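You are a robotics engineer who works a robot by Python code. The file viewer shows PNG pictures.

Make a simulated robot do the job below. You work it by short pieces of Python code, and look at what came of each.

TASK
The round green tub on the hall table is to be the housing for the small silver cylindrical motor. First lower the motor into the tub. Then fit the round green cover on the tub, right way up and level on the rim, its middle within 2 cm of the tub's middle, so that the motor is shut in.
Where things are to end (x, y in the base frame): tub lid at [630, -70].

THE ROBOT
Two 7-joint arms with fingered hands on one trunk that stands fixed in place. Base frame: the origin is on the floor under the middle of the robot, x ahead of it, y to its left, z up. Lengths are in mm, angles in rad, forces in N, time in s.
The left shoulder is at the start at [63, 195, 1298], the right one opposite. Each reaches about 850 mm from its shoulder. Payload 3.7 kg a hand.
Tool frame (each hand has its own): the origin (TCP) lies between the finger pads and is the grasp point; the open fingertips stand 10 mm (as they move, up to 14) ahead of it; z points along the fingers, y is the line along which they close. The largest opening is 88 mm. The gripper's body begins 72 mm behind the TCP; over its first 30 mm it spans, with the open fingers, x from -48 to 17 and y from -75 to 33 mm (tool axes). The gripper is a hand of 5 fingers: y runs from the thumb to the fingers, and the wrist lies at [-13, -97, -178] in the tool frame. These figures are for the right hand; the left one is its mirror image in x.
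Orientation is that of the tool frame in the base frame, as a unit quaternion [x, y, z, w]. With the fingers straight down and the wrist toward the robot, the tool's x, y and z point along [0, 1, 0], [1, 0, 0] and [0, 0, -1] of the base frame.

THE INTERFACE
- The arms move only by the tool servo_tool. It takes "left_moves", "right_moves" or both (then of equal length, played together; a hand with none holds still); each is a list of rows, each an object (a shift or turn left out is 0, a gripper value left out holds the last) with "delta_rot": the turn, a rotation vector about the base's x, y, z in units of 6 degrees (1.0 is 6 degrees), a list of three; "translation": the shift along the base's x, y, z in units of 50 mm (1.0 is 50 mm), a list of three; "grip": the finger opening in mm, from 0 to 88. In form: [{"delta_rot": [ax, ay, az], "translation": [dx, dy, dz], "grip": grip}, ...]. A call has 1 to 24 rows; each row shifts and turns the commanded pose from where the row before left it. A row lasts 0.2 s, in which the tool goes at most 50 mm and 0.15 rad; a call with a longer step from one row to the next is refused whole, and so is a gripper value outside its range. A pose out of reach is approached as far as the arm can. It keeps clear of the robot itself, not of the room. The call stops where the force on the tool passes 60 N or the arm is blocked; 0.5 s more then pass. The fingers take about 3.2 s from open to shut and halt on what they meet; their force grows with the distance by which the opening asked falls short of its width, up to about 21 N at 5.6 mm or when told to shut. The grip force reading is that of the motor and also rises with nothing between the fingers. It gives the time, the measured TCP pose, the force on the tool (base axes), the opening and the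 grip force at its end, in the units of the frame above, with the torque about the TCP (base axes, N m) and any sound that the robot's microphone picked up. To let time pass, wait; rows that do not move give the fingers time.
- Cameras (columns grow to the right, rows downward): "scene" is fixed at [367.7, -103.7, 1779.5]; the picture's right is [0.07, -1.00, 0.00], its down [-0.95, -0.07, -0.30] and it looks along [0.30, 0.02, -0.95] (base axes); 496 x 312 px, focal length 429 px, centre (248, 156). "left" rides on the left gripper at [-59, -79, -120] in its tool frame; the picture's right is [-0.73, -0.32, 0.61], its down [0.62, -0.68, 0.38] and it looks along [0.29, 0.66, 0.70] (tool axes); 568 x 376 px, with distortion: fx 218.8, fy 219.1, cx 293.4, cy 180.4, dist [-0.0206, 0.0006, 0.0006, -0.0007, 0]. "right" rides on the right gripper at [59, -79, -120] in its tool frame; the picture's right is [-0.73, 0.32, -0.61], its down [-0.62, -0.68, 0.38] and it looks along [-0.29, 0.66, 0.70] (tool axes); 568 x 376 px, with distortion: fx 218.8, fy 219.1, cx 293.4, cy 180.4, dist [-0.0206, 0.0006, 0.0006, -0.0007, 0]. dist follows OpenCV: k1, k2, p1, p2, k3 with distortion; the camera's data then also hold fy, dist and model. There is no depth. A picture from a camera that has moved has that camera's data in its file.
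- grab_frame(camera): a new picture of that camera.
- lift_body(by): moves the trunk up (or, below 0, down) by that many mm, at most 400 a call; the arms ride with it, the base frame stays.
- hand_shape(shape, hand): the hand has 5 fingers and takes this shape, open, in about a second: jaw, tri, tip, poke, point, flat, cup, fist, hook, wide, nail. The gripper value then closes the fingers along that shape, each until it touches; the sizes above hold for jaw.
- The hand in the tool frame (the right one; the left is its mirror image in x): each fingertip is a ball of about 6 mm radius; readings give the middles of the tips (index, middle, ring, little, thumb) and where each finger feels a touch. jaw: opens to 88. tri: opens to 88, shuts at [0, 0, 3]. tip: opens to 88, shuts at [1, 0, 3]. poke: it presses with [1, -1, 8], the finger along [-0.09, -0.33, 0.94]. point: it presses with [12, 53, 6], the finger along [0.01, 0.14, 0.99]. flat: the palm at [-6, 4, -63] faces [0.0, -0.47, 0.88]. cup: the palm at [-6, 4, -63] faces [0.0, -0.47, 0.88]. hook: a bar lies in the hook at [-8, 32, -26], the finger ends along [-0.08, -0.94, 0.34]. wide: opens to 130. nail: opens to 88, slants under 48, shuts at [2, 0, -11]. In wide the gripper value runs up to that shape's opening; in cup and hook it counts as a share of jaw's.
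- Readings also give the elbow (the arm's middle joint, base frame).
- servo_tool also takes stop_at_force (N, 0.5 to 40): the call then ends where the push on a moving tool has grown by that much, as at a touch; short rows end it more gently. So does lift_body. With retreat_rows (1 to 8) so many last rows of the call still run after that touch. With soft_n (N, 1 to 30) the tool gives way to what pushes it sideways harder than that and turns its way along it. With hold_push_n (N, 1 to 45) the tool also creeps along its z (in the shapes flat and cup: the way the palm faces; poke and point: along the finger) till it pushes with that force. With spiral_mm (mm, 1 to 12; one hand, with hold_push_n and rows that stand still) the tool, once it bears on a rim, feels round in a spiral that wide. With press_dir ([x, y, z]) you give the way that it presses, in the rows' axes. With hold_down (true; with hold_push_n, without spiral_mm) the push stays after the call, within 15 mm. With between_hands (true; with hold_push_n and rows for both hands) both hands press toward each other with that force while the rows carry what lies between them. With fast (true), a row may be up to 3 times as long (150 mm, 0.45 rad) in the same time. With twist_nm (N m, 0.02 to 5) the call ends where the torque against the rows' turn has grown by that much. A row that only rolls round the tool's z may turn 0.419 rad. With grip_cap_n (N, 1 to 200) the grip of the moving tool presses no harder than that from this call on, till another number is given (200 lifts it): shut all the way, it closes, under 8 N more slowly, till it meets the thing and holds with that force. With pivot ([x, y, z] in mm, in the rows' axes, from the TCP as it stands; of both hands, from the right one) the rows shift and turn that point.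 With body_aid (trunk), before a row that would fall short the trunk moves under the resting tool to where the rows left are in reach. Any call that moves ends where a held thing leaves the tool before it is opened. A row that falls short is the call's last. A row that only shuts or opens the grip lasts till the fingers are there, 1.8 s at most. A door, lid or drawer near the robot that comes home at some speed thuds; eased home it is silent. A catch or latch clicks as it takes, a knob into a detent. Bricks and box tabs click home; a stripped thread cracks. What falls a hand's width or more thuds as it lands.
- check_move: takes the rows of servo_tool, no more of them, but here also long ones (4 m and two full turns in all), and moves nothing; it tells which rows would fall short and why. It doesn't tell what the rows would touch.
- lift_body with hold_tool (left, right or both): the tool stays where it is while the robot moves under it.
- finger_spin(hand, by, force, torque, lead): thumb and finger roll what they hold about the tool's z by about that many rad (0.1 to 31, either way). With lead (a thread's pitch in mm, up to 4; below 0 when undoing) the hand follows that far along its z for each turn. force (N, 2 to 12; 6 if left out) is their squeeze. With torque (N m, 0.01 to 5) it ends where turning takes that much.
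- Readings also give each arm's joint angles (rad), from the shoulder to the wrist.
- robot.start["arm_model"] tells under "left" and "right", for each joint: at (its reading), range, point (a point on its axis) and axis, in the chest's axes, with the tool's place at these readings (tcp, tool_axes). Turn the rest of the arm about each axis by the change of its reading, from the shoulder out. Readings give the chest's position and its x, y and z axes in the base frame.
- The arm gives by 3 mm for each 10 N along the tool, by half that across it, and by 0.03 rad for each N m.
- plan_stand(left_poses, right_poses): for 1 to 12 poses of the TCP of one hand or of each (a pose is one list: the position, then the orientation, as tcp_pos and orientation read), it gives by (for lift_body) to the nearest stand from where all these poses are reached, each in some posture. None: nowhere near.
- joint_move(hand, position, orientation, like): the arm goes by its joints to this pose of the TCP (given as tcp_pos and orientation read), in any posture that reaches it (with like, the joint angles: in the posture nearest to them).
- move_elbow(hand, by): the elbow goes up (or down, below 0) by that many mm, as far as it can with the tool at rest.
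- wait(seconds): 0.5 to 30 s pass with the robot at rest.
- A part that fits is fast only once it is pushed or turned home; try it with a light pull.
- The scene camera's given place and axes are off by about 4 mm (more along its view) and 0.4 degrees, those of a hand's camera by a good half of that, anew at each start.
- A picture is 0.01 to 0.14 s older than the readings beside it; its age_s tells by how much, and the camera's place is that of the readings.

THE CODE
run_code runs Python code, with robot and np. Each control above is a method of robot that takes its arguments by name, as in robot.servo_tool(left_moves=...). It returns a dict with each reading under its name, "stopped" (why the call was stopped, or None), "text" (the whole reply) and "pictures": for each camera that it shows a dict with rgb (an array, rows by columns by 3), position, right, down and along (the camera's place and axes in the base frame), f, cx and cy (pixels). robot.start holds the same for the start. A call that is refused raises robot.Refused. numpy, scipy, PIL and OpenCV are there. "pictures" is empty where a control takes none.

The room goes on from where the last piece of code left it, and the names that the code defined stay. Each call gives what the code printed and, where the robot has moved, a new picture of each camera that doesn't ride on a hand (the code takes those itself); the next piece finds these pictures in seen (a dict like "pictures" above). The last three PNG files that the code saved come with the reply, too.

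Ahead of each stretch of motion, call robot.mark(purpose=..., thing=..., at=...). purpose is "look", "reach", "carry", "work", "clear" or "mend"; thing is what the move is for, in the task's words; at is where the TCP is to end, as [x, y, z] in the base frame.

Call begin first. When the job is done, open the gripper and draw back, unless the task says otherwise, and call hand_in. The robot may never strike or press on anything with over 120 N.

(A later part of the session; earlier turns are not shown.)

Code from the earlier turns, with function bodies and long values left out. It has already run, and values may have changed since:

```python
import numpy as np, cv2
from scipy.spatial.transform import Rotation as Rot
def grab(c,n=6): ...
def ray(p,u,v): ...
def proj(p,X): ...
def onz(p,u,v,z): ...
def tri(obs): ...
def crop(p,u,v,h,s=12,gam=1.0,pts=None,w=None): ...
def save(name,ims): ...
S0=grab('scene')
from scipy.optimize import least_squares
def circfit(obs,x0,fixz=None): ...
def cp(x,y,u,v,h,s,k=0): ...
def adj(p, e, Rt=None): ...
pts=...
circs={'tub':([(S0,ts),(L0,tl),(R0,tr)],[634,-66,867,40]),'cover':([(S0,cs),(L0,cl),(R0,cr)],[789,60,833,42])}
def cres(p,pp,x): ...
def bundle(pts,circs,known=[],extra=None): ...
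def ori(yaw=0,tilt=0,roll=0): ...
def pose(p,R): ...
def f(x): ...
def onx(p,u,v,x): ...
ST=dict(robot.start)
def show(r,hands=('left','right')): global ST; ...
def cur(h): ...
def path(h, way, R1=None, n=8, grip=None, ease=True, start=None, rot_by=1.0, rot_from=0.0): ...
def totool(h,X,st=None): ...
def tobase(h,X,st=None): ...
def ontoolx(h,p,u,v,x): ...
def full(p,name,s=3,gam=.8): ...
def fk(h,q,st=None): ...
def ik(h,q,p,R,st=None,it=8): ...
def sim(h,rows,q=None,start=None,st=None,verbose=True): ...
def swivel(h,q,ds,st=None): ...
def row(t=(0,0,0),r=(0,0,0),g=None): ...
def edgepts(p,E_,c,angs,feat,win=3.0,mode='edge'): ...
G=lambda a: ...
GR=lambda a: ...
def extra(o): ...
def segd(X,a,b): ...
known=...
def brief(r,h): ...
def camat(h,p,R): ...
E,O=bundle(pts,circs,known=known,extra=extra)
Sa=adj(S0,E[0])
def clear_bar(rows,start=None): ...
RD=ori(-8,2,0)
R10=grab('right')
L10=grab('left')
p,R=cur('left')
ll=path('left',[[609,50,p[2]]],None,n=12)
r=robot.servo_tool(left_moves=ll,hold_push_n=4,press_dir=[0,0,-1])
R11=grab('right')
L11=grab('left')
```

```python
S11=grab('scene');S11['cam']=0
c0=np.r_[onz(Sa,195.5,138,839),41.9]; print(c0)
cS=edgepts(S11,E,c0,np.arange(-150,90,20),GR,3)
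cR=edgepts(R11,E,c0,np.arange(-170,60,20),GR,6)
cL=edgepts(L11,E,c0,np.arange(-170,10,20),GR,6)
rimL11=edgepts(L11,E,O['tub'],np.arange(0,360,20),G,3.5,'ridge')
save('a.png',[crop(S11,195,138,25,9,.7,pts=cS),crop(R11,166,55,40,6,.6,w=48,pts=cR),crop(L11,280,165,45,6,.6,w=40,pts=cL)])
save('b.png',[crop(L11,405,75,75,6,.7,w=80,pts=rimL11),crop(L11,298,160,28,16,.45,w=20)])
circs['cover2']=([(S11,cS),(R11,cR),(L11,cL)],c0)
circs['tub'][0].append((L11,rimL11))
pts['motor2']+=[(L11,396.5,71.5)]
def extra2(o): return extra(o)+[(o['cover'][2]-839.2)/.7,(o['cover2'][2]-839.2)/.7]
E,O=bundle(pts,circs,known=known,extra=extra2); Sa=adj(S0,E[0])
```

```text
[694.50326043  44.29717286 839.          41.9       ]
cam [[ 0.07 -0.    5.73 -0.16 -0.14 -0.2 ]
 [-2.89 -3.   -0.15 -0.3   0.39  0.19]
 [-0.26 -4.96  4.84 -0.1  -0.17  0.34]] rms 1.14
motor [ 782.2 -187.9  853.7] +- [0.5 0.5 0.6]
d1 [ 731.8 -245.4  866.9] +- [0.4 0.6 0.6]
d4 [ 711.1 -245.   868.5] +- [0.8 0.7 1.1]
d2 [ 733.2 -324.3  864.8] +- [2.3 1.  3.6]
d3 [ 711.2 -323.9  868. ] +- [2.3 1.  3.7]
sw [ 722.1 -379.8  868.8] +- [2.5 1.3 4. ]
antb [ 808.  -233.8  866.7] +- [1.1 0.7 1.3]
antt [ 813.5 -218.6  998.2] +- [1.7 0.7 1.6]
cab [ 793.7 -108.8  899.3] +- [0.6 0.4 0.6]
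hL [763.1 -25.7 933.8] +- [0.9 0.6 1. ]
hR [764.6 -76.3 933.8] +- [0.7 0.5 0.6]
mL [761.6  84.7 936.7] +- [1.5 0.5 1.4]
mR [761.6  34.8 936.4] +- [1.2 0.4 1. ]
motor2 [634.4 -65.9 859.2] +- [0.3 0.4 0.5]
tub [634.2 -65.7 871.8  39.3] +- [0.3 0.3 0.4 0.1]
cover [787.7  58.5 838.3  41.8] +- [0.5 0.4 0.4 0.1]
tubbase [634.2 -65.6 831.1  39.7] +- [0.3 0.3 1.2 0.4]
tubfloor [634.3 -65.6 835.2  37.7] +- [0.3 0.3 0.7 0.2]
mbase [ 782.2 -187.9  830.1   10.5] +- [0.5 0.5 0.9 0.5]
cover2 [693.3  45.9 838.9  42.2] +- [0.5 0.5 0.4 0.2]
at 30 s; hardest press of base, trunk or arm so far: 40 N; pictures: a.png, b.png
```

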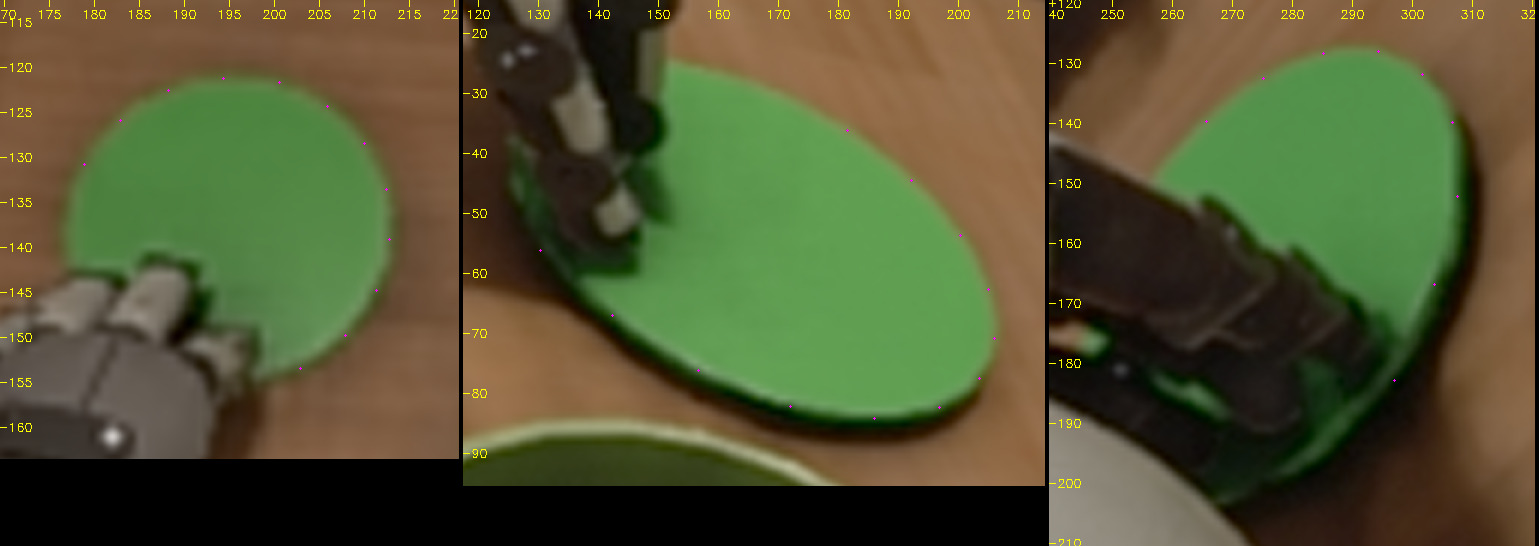

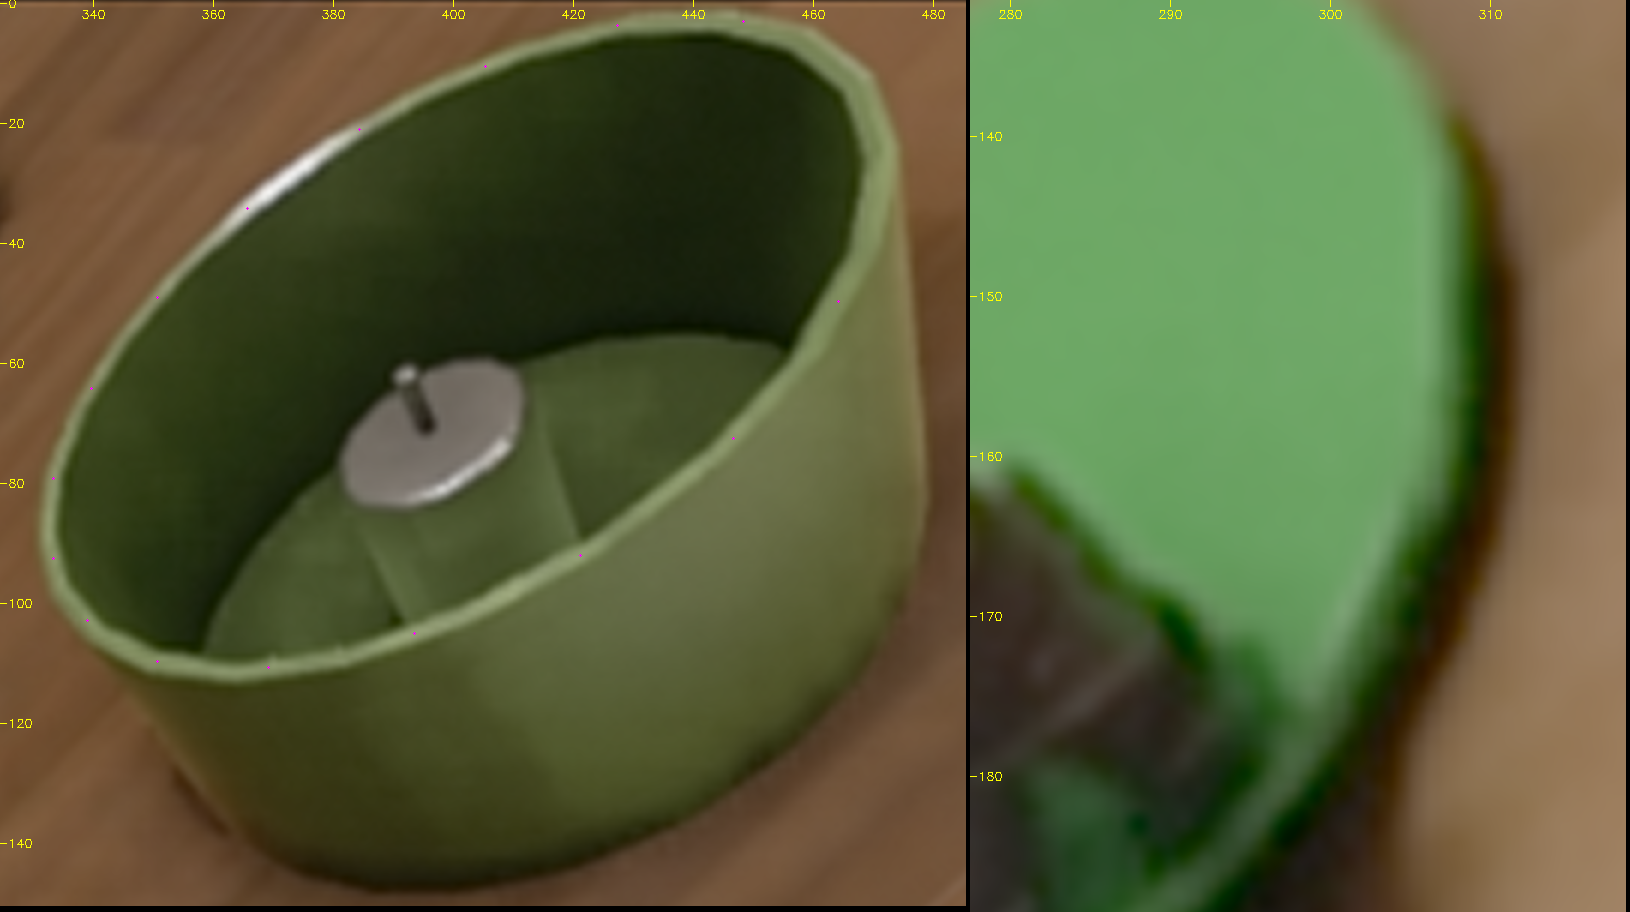

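```python
robot.mark(purpose='reach',thing='round green cover',at=[693,43,841])
RC=ori(-8,1.3,0)
ll=path('left',[[610,49,864],[650,46,860],[690,43,856]],RC,n=7)
print(*clear_bar(ll),sep='\n')
r=robot.servo_tool(left_moves=ll); brief(r,'left')
if not r['stopped']:
    r=robot.hand_shape(shape='wide',hand='left'); brief(r,'left')
R12=grab('right'); R12['cam']=2; ST12=dict(ST); L12=grab('left'); L12['cam']=1
cR=edgepts(R12,E,O['cover2'],np.arange(-170,30,20),GR,6)
cL=edgepts(L12,E,O['cover2'],np.arange(-170,10,20),GR,6)
for p,c in ((R12,cR),(L12,cL)):
    s=least_squares(lambda x:cres(adj(p,E[p['cam']]),c,[x[0],x[1],839,42]),[693,45]);print(s.x.round(1),s.fun.round(1))
save('a.png',[crop(L12,300,240,100,5,.6,w=90,pts=cL)]);save('b.png',[crop(R12,165,55,55,8,.6,w=100,pts=cR)])
```

```text
([610.0, 50.0, 846.0], 97, 116)
([613.0, 49.0, 853.0], 91, 113)
([624.0, 48.0, 858.0], 79, 101)
([639.0, 47.0, 859.0], 65, 86)
([655.0, 46.0, 859.0], 52, 70)
([670.0, 44.0, 858.0], 40, 54)
([683.0, 44.0, 857.0], 31, 42)
([690.0, 43.0, 856.0], 25, 34)
time: 31.9
left_tcp_pos: [688.8, 43.9, 853.8]
left_orientation: [0.755, 0.655, 0.002, 0.006]
left_wrist_force: [0.4, -0.5, -0.9]
left_wrist_torque: [-0.04, -0.01, -0.05]
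left_finger_gap: 87.5
left_gripper_force: 0.0
left_shape: jaw
left_fingertips: [[-5.5, 48.7, 2.6], [9.1, 48.0, 3.1], [23.2, 49.5, 0.1], [36.1, 47.3, -16.3], [-0.4, -49.5, 0.5]]
left_joint angles: [1.175, 0.304, -0.714, 1.834, 0.328, -1.606, 0.648]
left_elbow: [409.4, 276.1, 889.6]
left joints allow a turn about the tool's z of: [3.491, -1.396]
chest position: [167.4, -0.0, 1131.9]
hardest press of base, trunk or arm so far: 40 N
stops so far: 2
other elbow [380.1, -320.2, 884.5]

time: 32.8
left_tcp_pos: [688.4, 44.1, 853.7]
left_orientation: [0.755, 0.655, 0.002, 0.006]
left_wrist_force: [0.2, 0.9, -0.1]
left_wrist_torque: [-0.01, 0.01, 0.03]
left_finger_gap: 125.3
left_gripper_force: 0.1
left_shape: wide
left_fingertips: [[-4.8, 68.8, -9.9], [9.4, 67.1, -9.4], [23.0, 67.8, -11.3], [38.2, 61.6, -27.6], [0.0, -69.8, -10.7]]
left_joint angles: [1.175, 0.304, -0.714, 1.836, 0.326, -1.604, 0.649]
left_elbow: [410.3, 279.4, 890.1]
chest position: [167.3, 0.1, 1131.9]
hardest press of base, trunk or arm so far: 40 N
stops so far: 2
other elbow [380.1, -320.2, 884.5]

[692.6  45.4] [ 0.4  0.1 -0.2 -0.1  0.  -0.1  0.1  0.   0.1  0.2]
[693.3  44.7] [ 0.9 -0.  -0.1 -0.3 -0.1 -0.2  0.4  0.3  0.8]
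at 33 s; hardest press of base, trunk or arm so far: 40 N; pictures: scene, a.png, b.png
```

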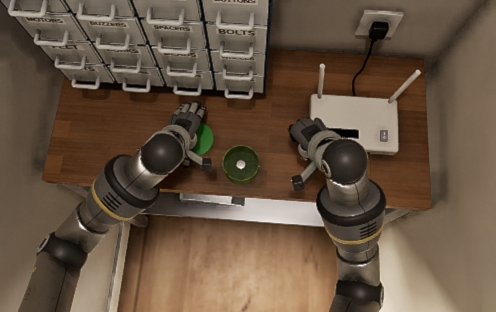

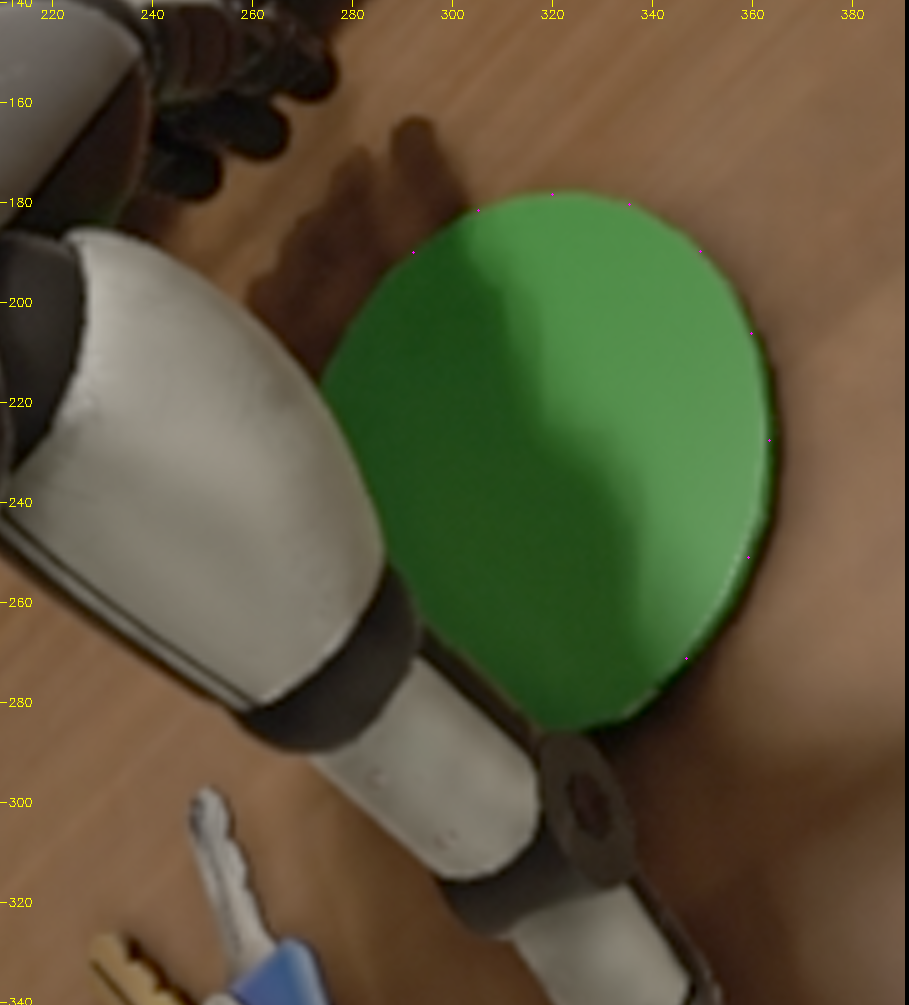

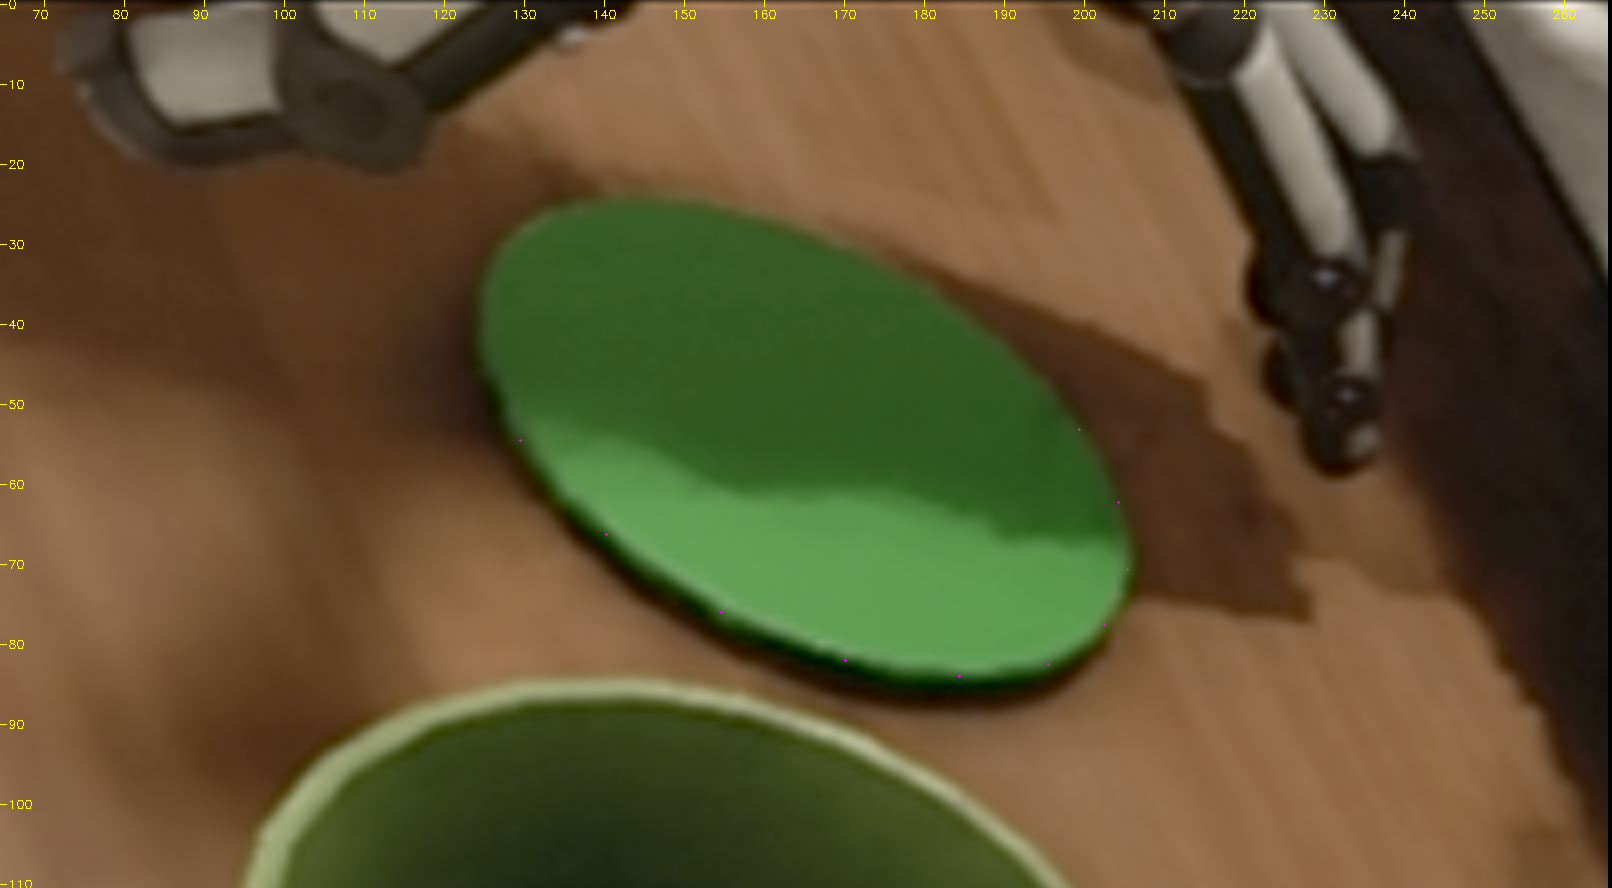

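```python
ll=path('left',[[693,42,849],[693,42,842.5]],RC,n=6,grip=96)
r=robot.servo_tool(left_moves=ll,stop_at_force=3); brief(r,'left')
print(tobase('left',ST['left_fingertips']).round(1))
R13=grab('right'); R13['cam']=2; ST13=dict(ST); L13=grab('left'); L13['cam']=1
save('a.png',[crop(L13,300,235,90,5,.6,w=80)]);save('b.png',[crop(R13,165,50,50,9,.5,w=80,pts=proj(adj(R13,E[2]),tobase('left',ST['left_fingertips'])))])
```

```text
time: 34.5
left_tcp_pos: [694.5, 40.9, 840.7]
left_orientation: [0.755, 0.656, 0.008, 0.005]
left_wrist_force: [-0.6, 0.0, -0.4]
left_wrist_torque: [0.0, -0.01, 0.01]
left_finger_gap: 95.4
left_gripper_force: 0.1
left_shape: wide
left_fingertips: [[-5.2, 52.2, 1.1], [9.7, 53.4, 0.9], [23.3, 53.9, -2.5], [36.6, 52.9, -19.5], [-0.8, -53.8, -0.9]]
left_joint angles: [1.162, 0.298, -0.73, 1.81, 0.3, -1.569, 0.648]
left_elbow: [408.8, 272.8, 887.3]
left joints allow a turn about the tool's z of: [3.491, -0.873]
chest position: [167.3, 0.1, 1131.9]
hardest press of base, trunk or arm so far: 40 N
stops so far: 2
other elbow [380.1, -320.2, 884.5]

[[745.5  28.5 840.5]
 [748.7  43.  840.8]
 [751.1  56.4 844.3]
 [751.6  69.7 861.4]
 [641.1  47.6 840.6]]
at 34 s; hardest press of base, trunk or arm so far: 40 N; pictures: scene, a.png, b.png
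```

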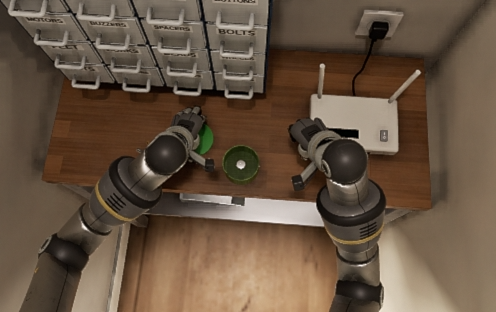

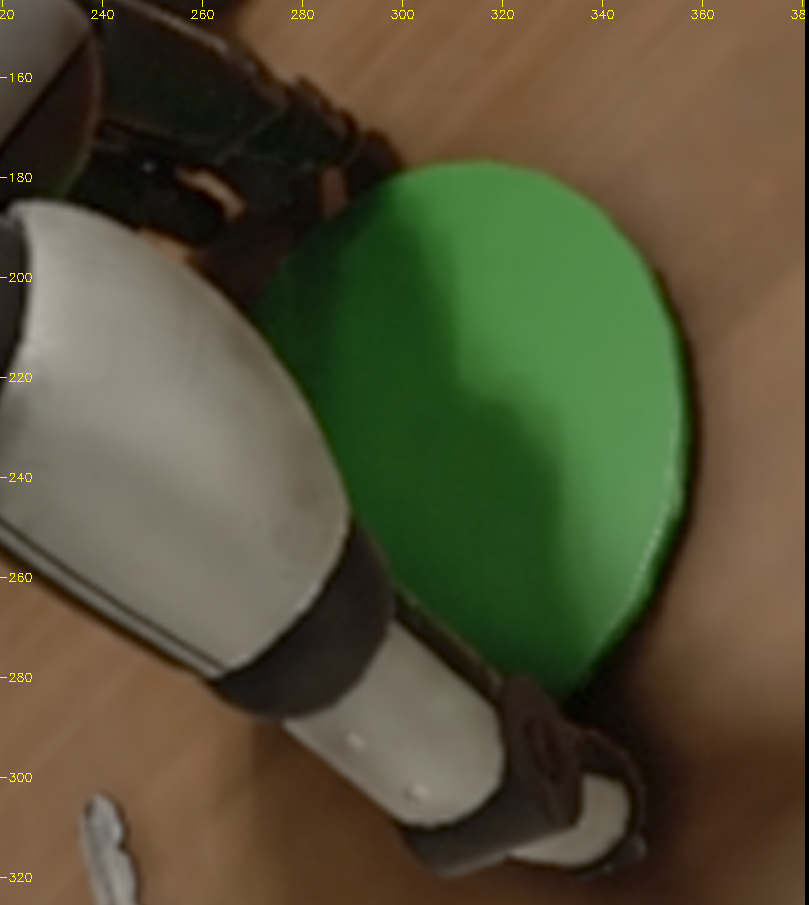

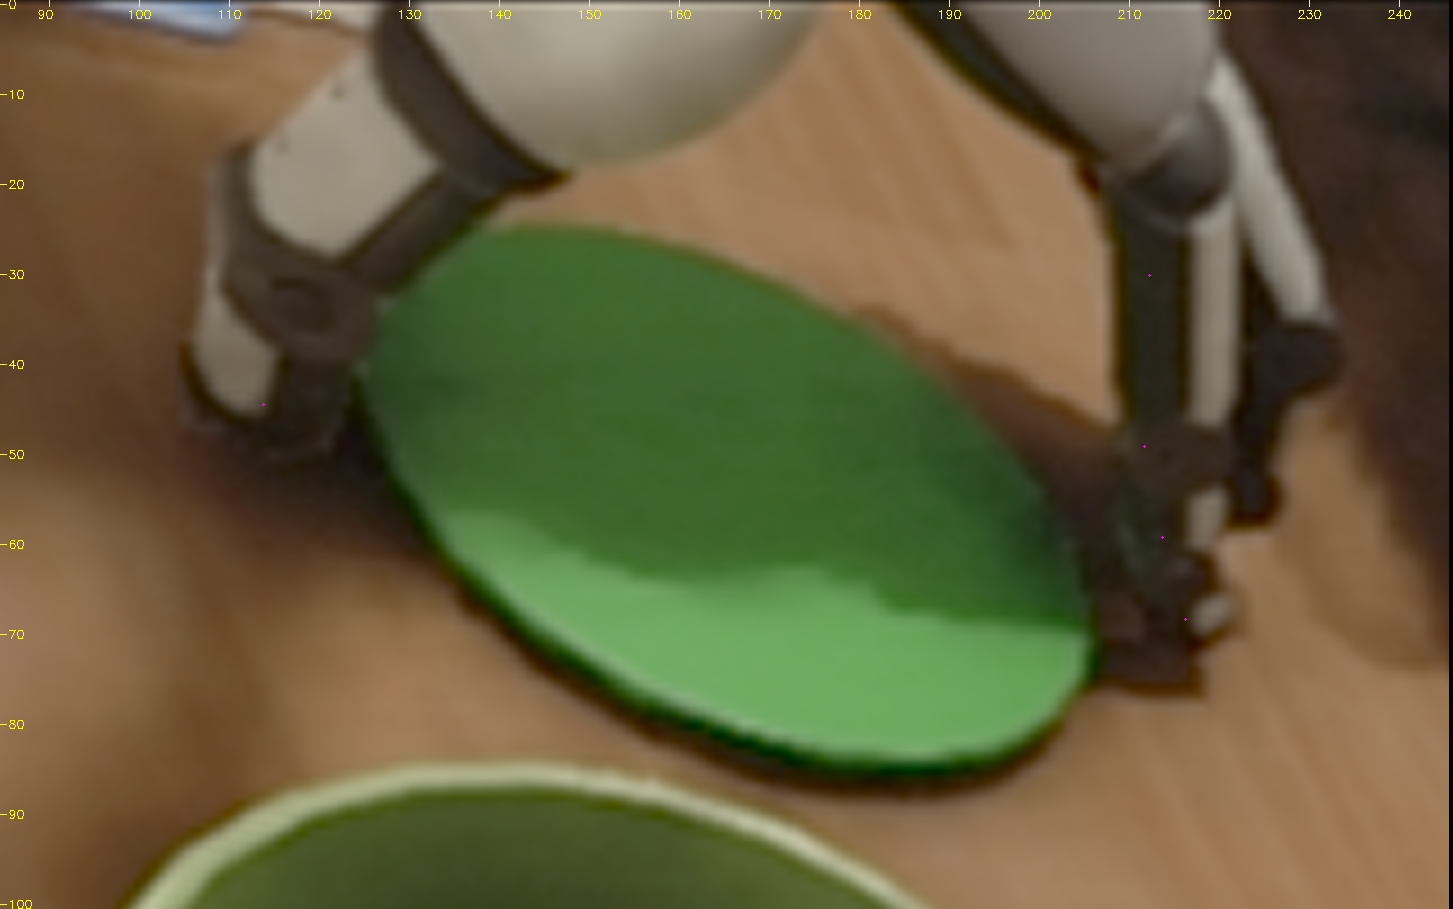

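```python
r=robot.servo_tool(left_moves=[row((-1.3,0.8,-1.6),g=91),row(g=65)],grip_cap_n=8); brief(r,'left')
print(tobase('left',ST['left_fingertips']).round(1))
if r.get('left_touch'): print([None if t is None else tobase('left',t).round(1) for t in r['left_touch']])
R14=grab('right'); R14['cam']=2; ST14=dict(ST); L14=grab('left'); L14['cam']=1
cR=edgepts(R14,E,O['cover2'],np.arange(-150,-30,15),GR,6)+edgepts(R14,E,O['cover2'],np.arange(30,120,15),GR,6)
cL=edgepts(L14,E,O['cover2'],np.arange(-170,-10,15),GR,6)
for p,c in ((R14,cR),(L14,cL)):
    s=least_squares(lambda x:cres(adj(p,E[p['cam']]),c,[x[0],x[1],839,42]),[693,45]);print(s.x.round(1),s.fun.round(1))
save('a.png',[crop(L14,300,235,90,5,.6,w=80,pts=cL)]);save('b.png',[crop(R14,165,50,50,9,.5,w=80,pts=cR)])
```

```text
time: 35.9
left_tcp_pos: [691.5, 41.9, 839.6]
left_orientation: [0.755, 0.656, 0.008, 0.005]
left_wrist_force: [-0.8, 0.0, 1.3]
left_wrist_torque: [-0.02, 0.05, 0.04]
left_finger_gap: 74.2
left_gripper_force: 7.5
left_shape: wide
left_fingertips: [[-4.3, 39.7, 3.1], [9.6, 42.7, 3.2], [22.7, 38.7, -0.1], [35.1, 37.5, -11.5], [0.2, -49.4, 2.2]]
left_touch: [[-5.8, 37.7, 3.3], [9.5, 38.3, 2.4], [22.6, 35.1, 1.4], -, [0.1, -43.3, 0.6]]
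left_joint angles: [1.157, 0.302, -0.73, 1.813, 0.298, -1.567, 0.648]
left_elbow: [406.4, 276.6, 884.7]
left joints allow a turn about the tool's z of: [3.491, -0.873]
chest position: [167.2, 0.1, 1132.0]
hardest press of base, trunk or arm so far: 40 N
stops so far: 2
other elbow [380.1, -320.2, 884.5]

[[730.3  32.1 837.2]
 [735.2  45.5 837.2]
 [733.   59.  840.5]
 [733.3  71.4 852. ]
 [642.7  49.  836.5]]
[array([728.1,  30.9, 836.9]), array([730.8,  46. , 837.9]), array([729.4,  59.4, 839. ]), None, array([648.7,  48. , 838.2])]
[691.9  46.4] [-0.3 -0.2 -0.1 -0.1  0.3  0.4  0.4  0.7 -3.2  0.4  0.5  0.6  0.6  0.9]
[691.1  45.2] [ 0.8 -0.1 -0.6  0.1 -0.   0.2  0.1  0.  -0.1 -0.4  1. ]
at 36 s; hardest press of base, trunk or arm so far: 40 N; pictures: scene, a.png, b.png
```

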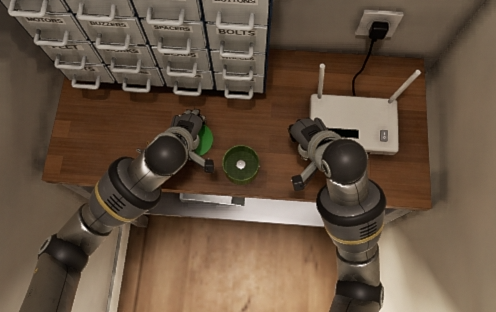

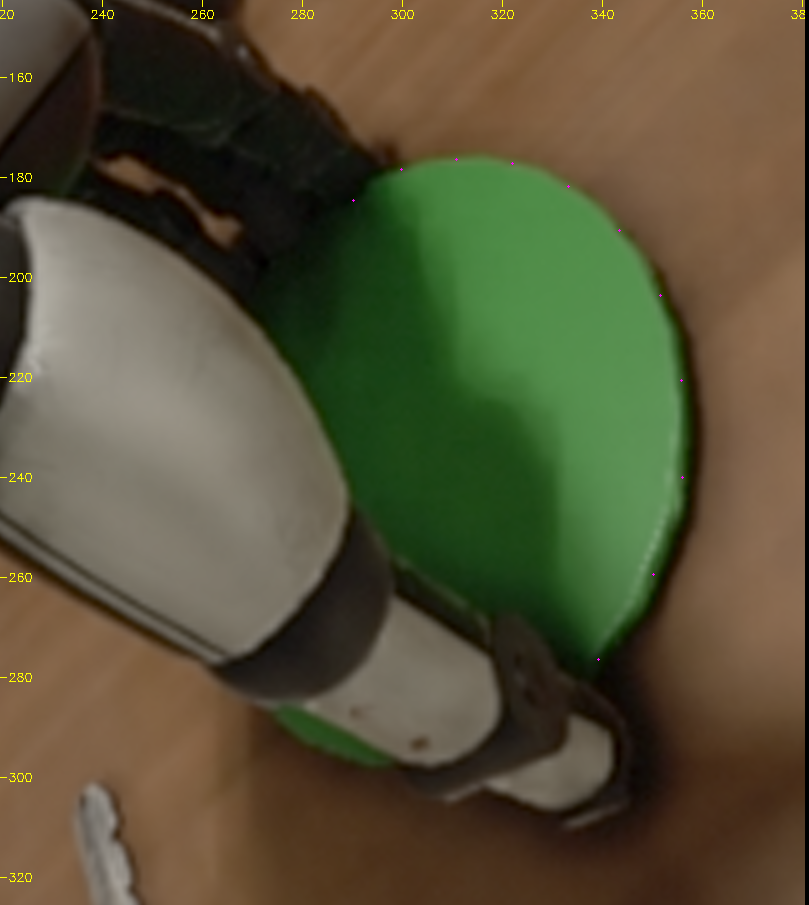

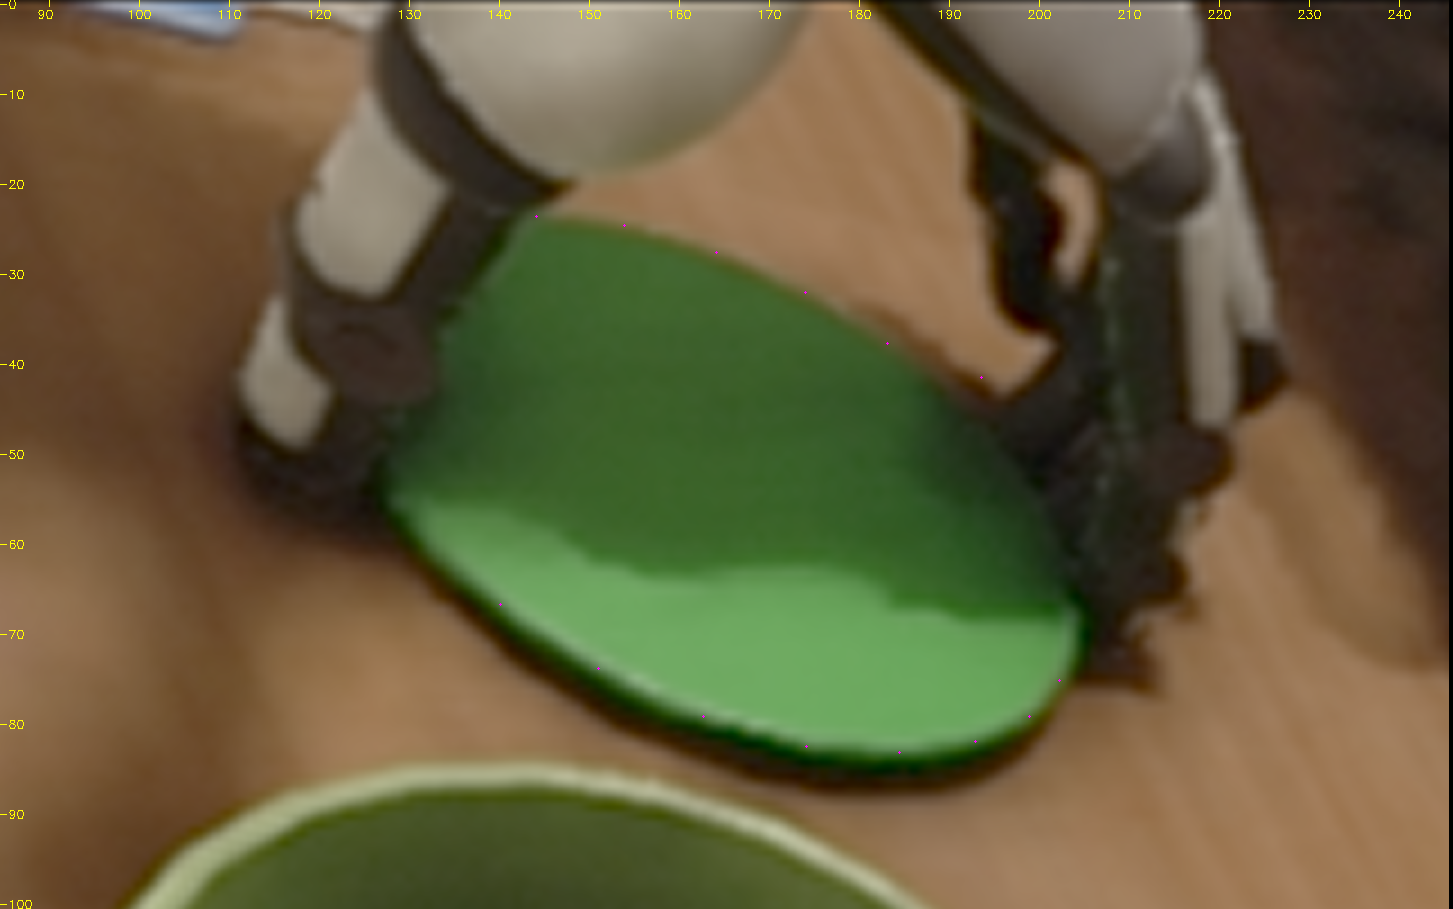

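```python
cov_t=totool('left',[690.7,45.6,839]); print(cov_t)
_,Rg=cur('left'); RF=Rot.from_euler('z',-10,degrees=True)*Rg
T=O['tub']
goal=np.array([T[0],T[1],T[2]+3])-RF.apply(cov_t); print(goal)
robot.mark(purpose='carry',thing='round green cover',at=[float(round(a)) for a in goal])
ll=path('left',[[686,43,885],[650,45,905],[goal[0],goal[1]+5,905],goal+[0,0,14]],RF,n=12,rot_from=.25,rot_by=.9)
for (p,a,b) in clear_bar(ll): print(p,a,b,round(np.hypot(p[0]-goal[0],p[1]-goal[1])))
sim('left',ll)
c=robot.check_move(left_moves=ll)['text'];print(c)
if c.startswith('every row'):
    r=robot.servo_tool(left_moves=ll); brief(r,'left')
R15=grab('right'); R15['cam']=2; ST15=dict(ST); L15=grab('left'); L15['cam']=1
c1=np.r_[tobase('left',cov_t),42]
cR=edgepts(R15,E,c1,np.arange(-170,-40,15),GR,6)+edgepts(R15,E,c1,np.arange(30,105,15),GR,6)
cL=edgepts(L15,E,c1,np.arange(-175,-25,15),GR,5)
save('a.png',[crop(L15,320,235,90,5,.6,w=85,pts=cL)]);save('b.png',[crop(R15,155,115,80,6,.55,w=90,pts=cR)])
```

```text
[ 3.54873907 -1.31961137  0.59588325]
[634.32637689 -69.48937378 875.4031627 ]
[692.0, 42.0, 840.0] 34 38 126
[690.0, 42.0, 846.0] 31 36 125
[687.0, 42.0, 857.0] 27 37 123
[682.0, 40.0, 869.0] 24 42 119
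[673.0, 34.0, 881.0] 24 50 110
[664.0, 23.0, 890.0] 30 60 97
[656.0, 8.0, 896.0] 38 68 80
[649.0, -9.0, 898.0] 45 75 62
[643.0, -26.0, 899.0] 50 81 44
[639.0, -41.0, 899.0] 54 85 29
[637.0, -54.0, 897.0] 57 88 16
[635.0, -64.0, 894.0] 59 90 6
[634.0, -69.0, 889.0] 60 90 1
left tcp [634. -69. 889.] elbow [432. 206. 898.] wrist [ 543.  -28. 1066.] q [ 1.25  0.1  -0.86  1.88  0.29 -1.74  0.68] table gap 143 max|y| 275
every row is in reach
left fingertips at the last pose, as now bent (base frame): [[673.0, -87.0, 888.0], [679.0, -74.0, 888.0], [680.0, -60.0, 891.0], [682.0, -48.0, 902.0], [589.0, -55.0, 887.0]]
time: 38.8
left_tcp_pos: [636.8, -68.8, 889.2]
left_orientation: [0.809, 0.588, 0.007, 0.007]
left_wrist_force: [-0.2, -0.2, 0.1]
left_wrist_torque: [0.02, -0.01, 0.0]
left_finger_gap: 80.5
left_gripper_force: 8.0
left_shape: wide
left_fingertips: [[-5.0, 41.6, 3.4], [9.6, 42.7, 3.2], [22.7, 38.7, -0.1], [35.1, 35.2, -10.1], [-0.1, -48.1, 2.2]]
left_touch: [[-3.5, 38.4, 3.2], [10.0, 39.3, 3.0], [21.1, 35.3, 3.1], -, [0.0, -43.8, 2.5]]
left_joint angles: [1.374, 0.195, -1.002, 1.88, 0.422, -1.676, 0.841]
left_elbow: [455.6, 236.7, 930.0]
left joints allow a turn about the tool's z of: [3.665, -0.524]
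chest position: [167.4, 0.1, 1131.8]
hardest press of base, trunk or arm so far: 40 N
stops so far: 2
other elbow [380.1, -320.2, 884.5]
at 39 s; hardest press of base, trunk or arm so far: 40 N; pictures: scene, a.png, b.png
```

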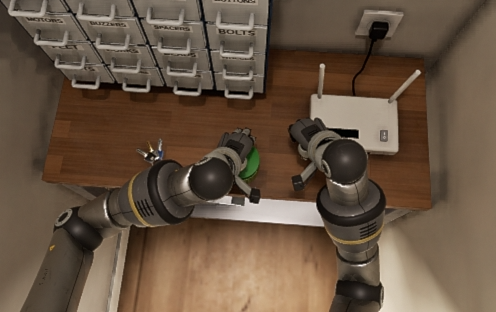

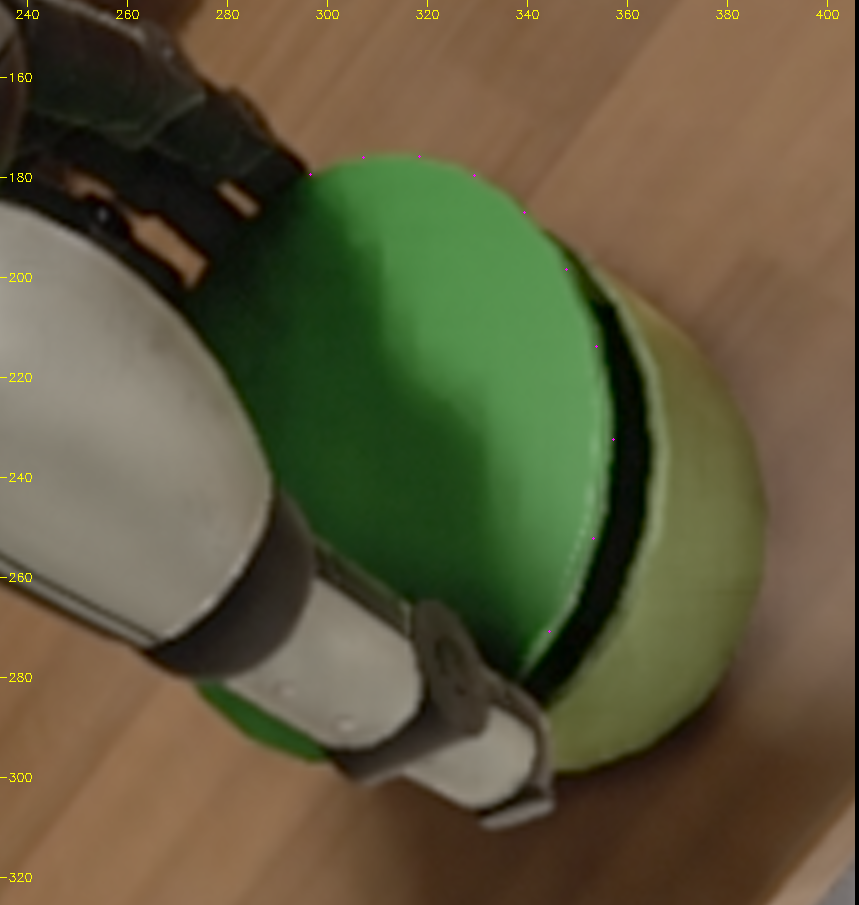

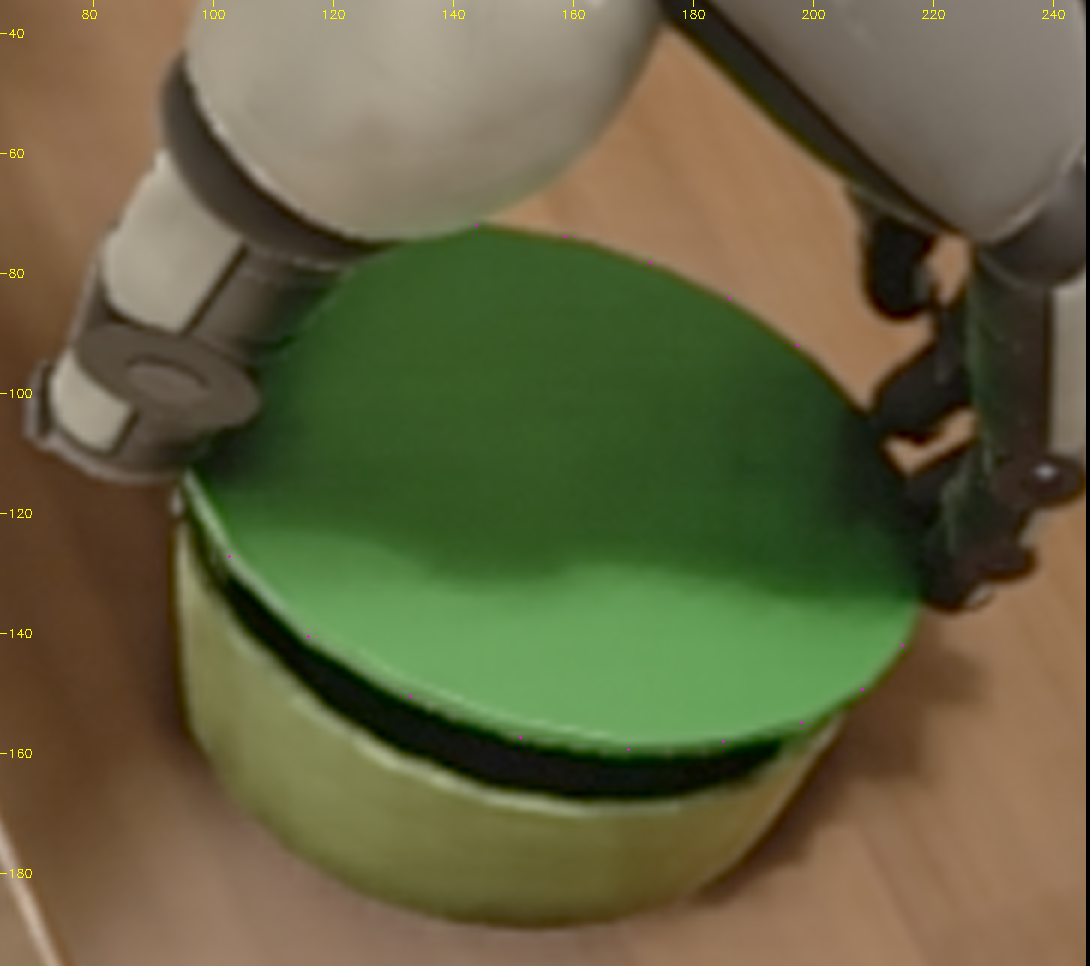

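```python
Ra=adj(R15,E[2]);La=adj(L15,E[1]); print('kinematic cover',c1)
tR=edgepts(R15,E,T,np.arange(-170,-75,10),G,2.5,'ridge'); tL=edgepts(L15,E,T,np.arange(-165,-90,10),G,2.5,'ridge')
tR14=edgepts(R14,E,T,np.arange(0,360,15),G,3,'ridge')
for nm,p,c in (('R15',Ra,tR),('L15',La,tL),('R14',adj(R14,E[2]),tR14)):
    s=least_squares(lambda x:cres(p,c,[x[0],x[1],T[2],T[3]]),T[:2],loss='soft_l1',f_scale=.5);print('tub',nm,s.x.round(1),s.fun.round(1))
farR=edgepts(R15,E,c1,np.r_[np.arange(25,85,10),np.arange(-55,-30,8)],GR,5); nearR=edgepts(R15,E,c1-[0,0,3,0],np.arange(-165,-85,10),G,4)
farL=edgepts(L15,E,c1,np.r_[np.arange(-80,-30,10),np.arange(115,145,8)],GR,4); nearL=edgepts(L15,E,c1-[0,0,3,0],np.arange(-170,-105,10),G,4)
def f(x): return cres(Ra,farR,[x[0],x[1],x[2],x[3]])+cres(Ra,nearR,[x[0],x[1],x[2]-x[4],x[3]])+cres(La,farL,[x[0],x[1],x[2],x[3]])+cres(La,nearL,[x[0],x[1],x[2]-x[4],x[3]])+[(x[4]-3)*.5,(x[2]-c1[2])*.7]
s=least_squares(f,np.r_[c1,3],loss='soft_l1',f_scale=.5);print('cover',s.x.round(1),s.fun.round(1))
for nm,p,a,b in (('R',Ra,farR,nearR),('L',La,farL,nearL)):
    s2=least_squares(lambda x:cres(p,a,[x[0],x[1],c1[2],x[2]])+cres(p,b,[x[0],x[1],c1[2]-3,x[2]]),[636,-66,42],loss='soft_l1',f_scale=.5);print(nm,s2.x.round(1),s2.fun.round(1))
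tt=np.array([tobase('left',t) for t in ST['left_touch'] if t is not None])
s3=least_squares(lambda x:np.hypot(tt[:,0]-x[0],tt[:,1]-x[1])-41.7,[636,-66]);print('touch',s3.x.round(1),s3.fun.round(1),tt.round(1))
save('a.png',[crop(L15,320,235,70,5,.6,w=70,pts=farL+nearL+tL),crop(R15,155,125,70,5,.55,w=75,pts=farR+nearR+tR)])
```

```text
kinematic cover [636.65200132 -65.01909069 888.58940913  42.        ]
tub R15 [634.1 -65.5] [-0.2 -0.   0.1  0.   0.3  0.2 -0.2 -0.2]
tub L15 [634.2 -65.7] []
tub R14 [634.3 -65.5] [ 0.1  0.2  0.3  0.2  0.4  0.3  0.4  0.4  0.5  0.3  0.3  0.  -0.1  0.1
  0.3  0.2  0.3  0.2  0.3  0.5  0.2  0.5  0.3  0.3]
cover [633.7 -66.3 888.3  41.2  -4.3] [-0.6 -0.3  0.2  0.9  1.2  1.5  0.3 -0.6 -1.  -0.4  0.8  0.2  0.6  0.6
  0.5  0.7  0.5  0.5  0.7  0.1 -0.3 -0.6 -0.4  1.3  0.1 -0.  -1.  -5.1
 -4.  -2.8 -2.4 -0.9  0.1  0.6 -3.6 -0.2]
R [636.3 -66.4  39.1] [-0.2 -0.1  0.2  0.5  0.5  0.3 -0.3 -0.8 -0.9 -0.  -2.8 -2.  -0.5  0.4
  0.8  1.5  1.5  1.5]
L [634.9 -65.4  41.2] [-0.2 -0.3 -0.3 -0.3  0.1  2.   0.5 -0.1 -1.5 -1.9 -0.9  0.1  0.1  0.9
  1.1  0.7]
touch [635.8 -64.4] [-0.3  0.4 -0.3 -0.1] [[672.3 -84.  886.7]
 [677.3 -71.4 887. ]
 [676.9 -59.6 886.9]
 [595.2 -55.3 885.8]]
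at 39 s; hardest press of base, trunk or arm so far: 40 N; pictures: a.png
```

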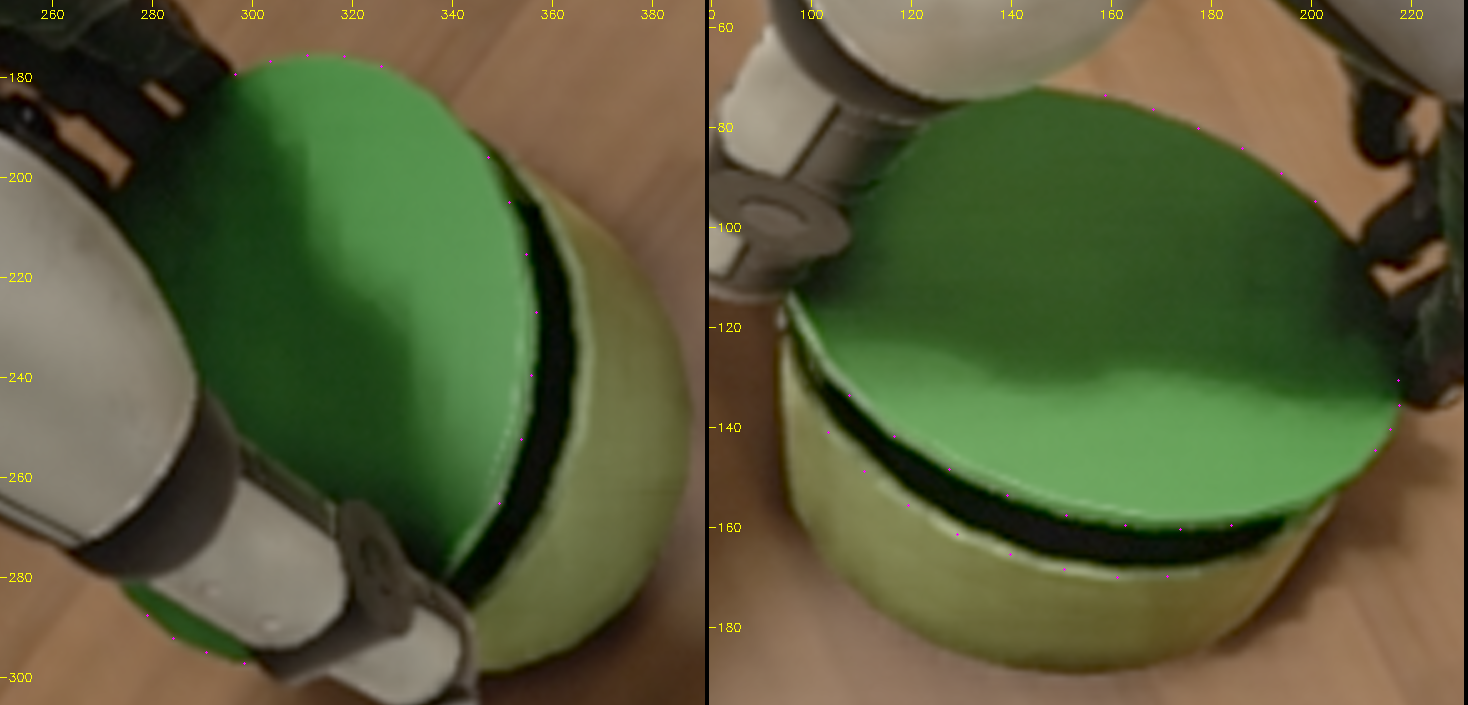

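```python
def circ(c,r,n=(0,0,1),k=72):
    n=np.array(n,float);n/=np.linalg.norm(n); a=np.cross([0,1,0],n);a/=np.linalg.norm(a);b=np.cross(n,a)
    t=np.linspace(0,2*np.pi,k,endpoint=False); return np.array(c)+r*(np.cos(t)[:,None]*a+np.sin(t)[:,None]*b)
save('a.png',[crop(R15,155,125,60,9,.55,w=72,pts=proj(Ra,np.vstack([circ(c1[:3],42),circ(T[:3],T[3])[30:60]])))])
save('b.png',[crop(L15,325,237,68,8,.55,w=65,pts=proj(La,np.vstack([circ(c1[:3],42),circ(T[:3],T[3])[30:60]])))])
```

```text
at 39 s; hardest press of base, trunk or arm so far: 40 N; pictures: a.png, b.png
```

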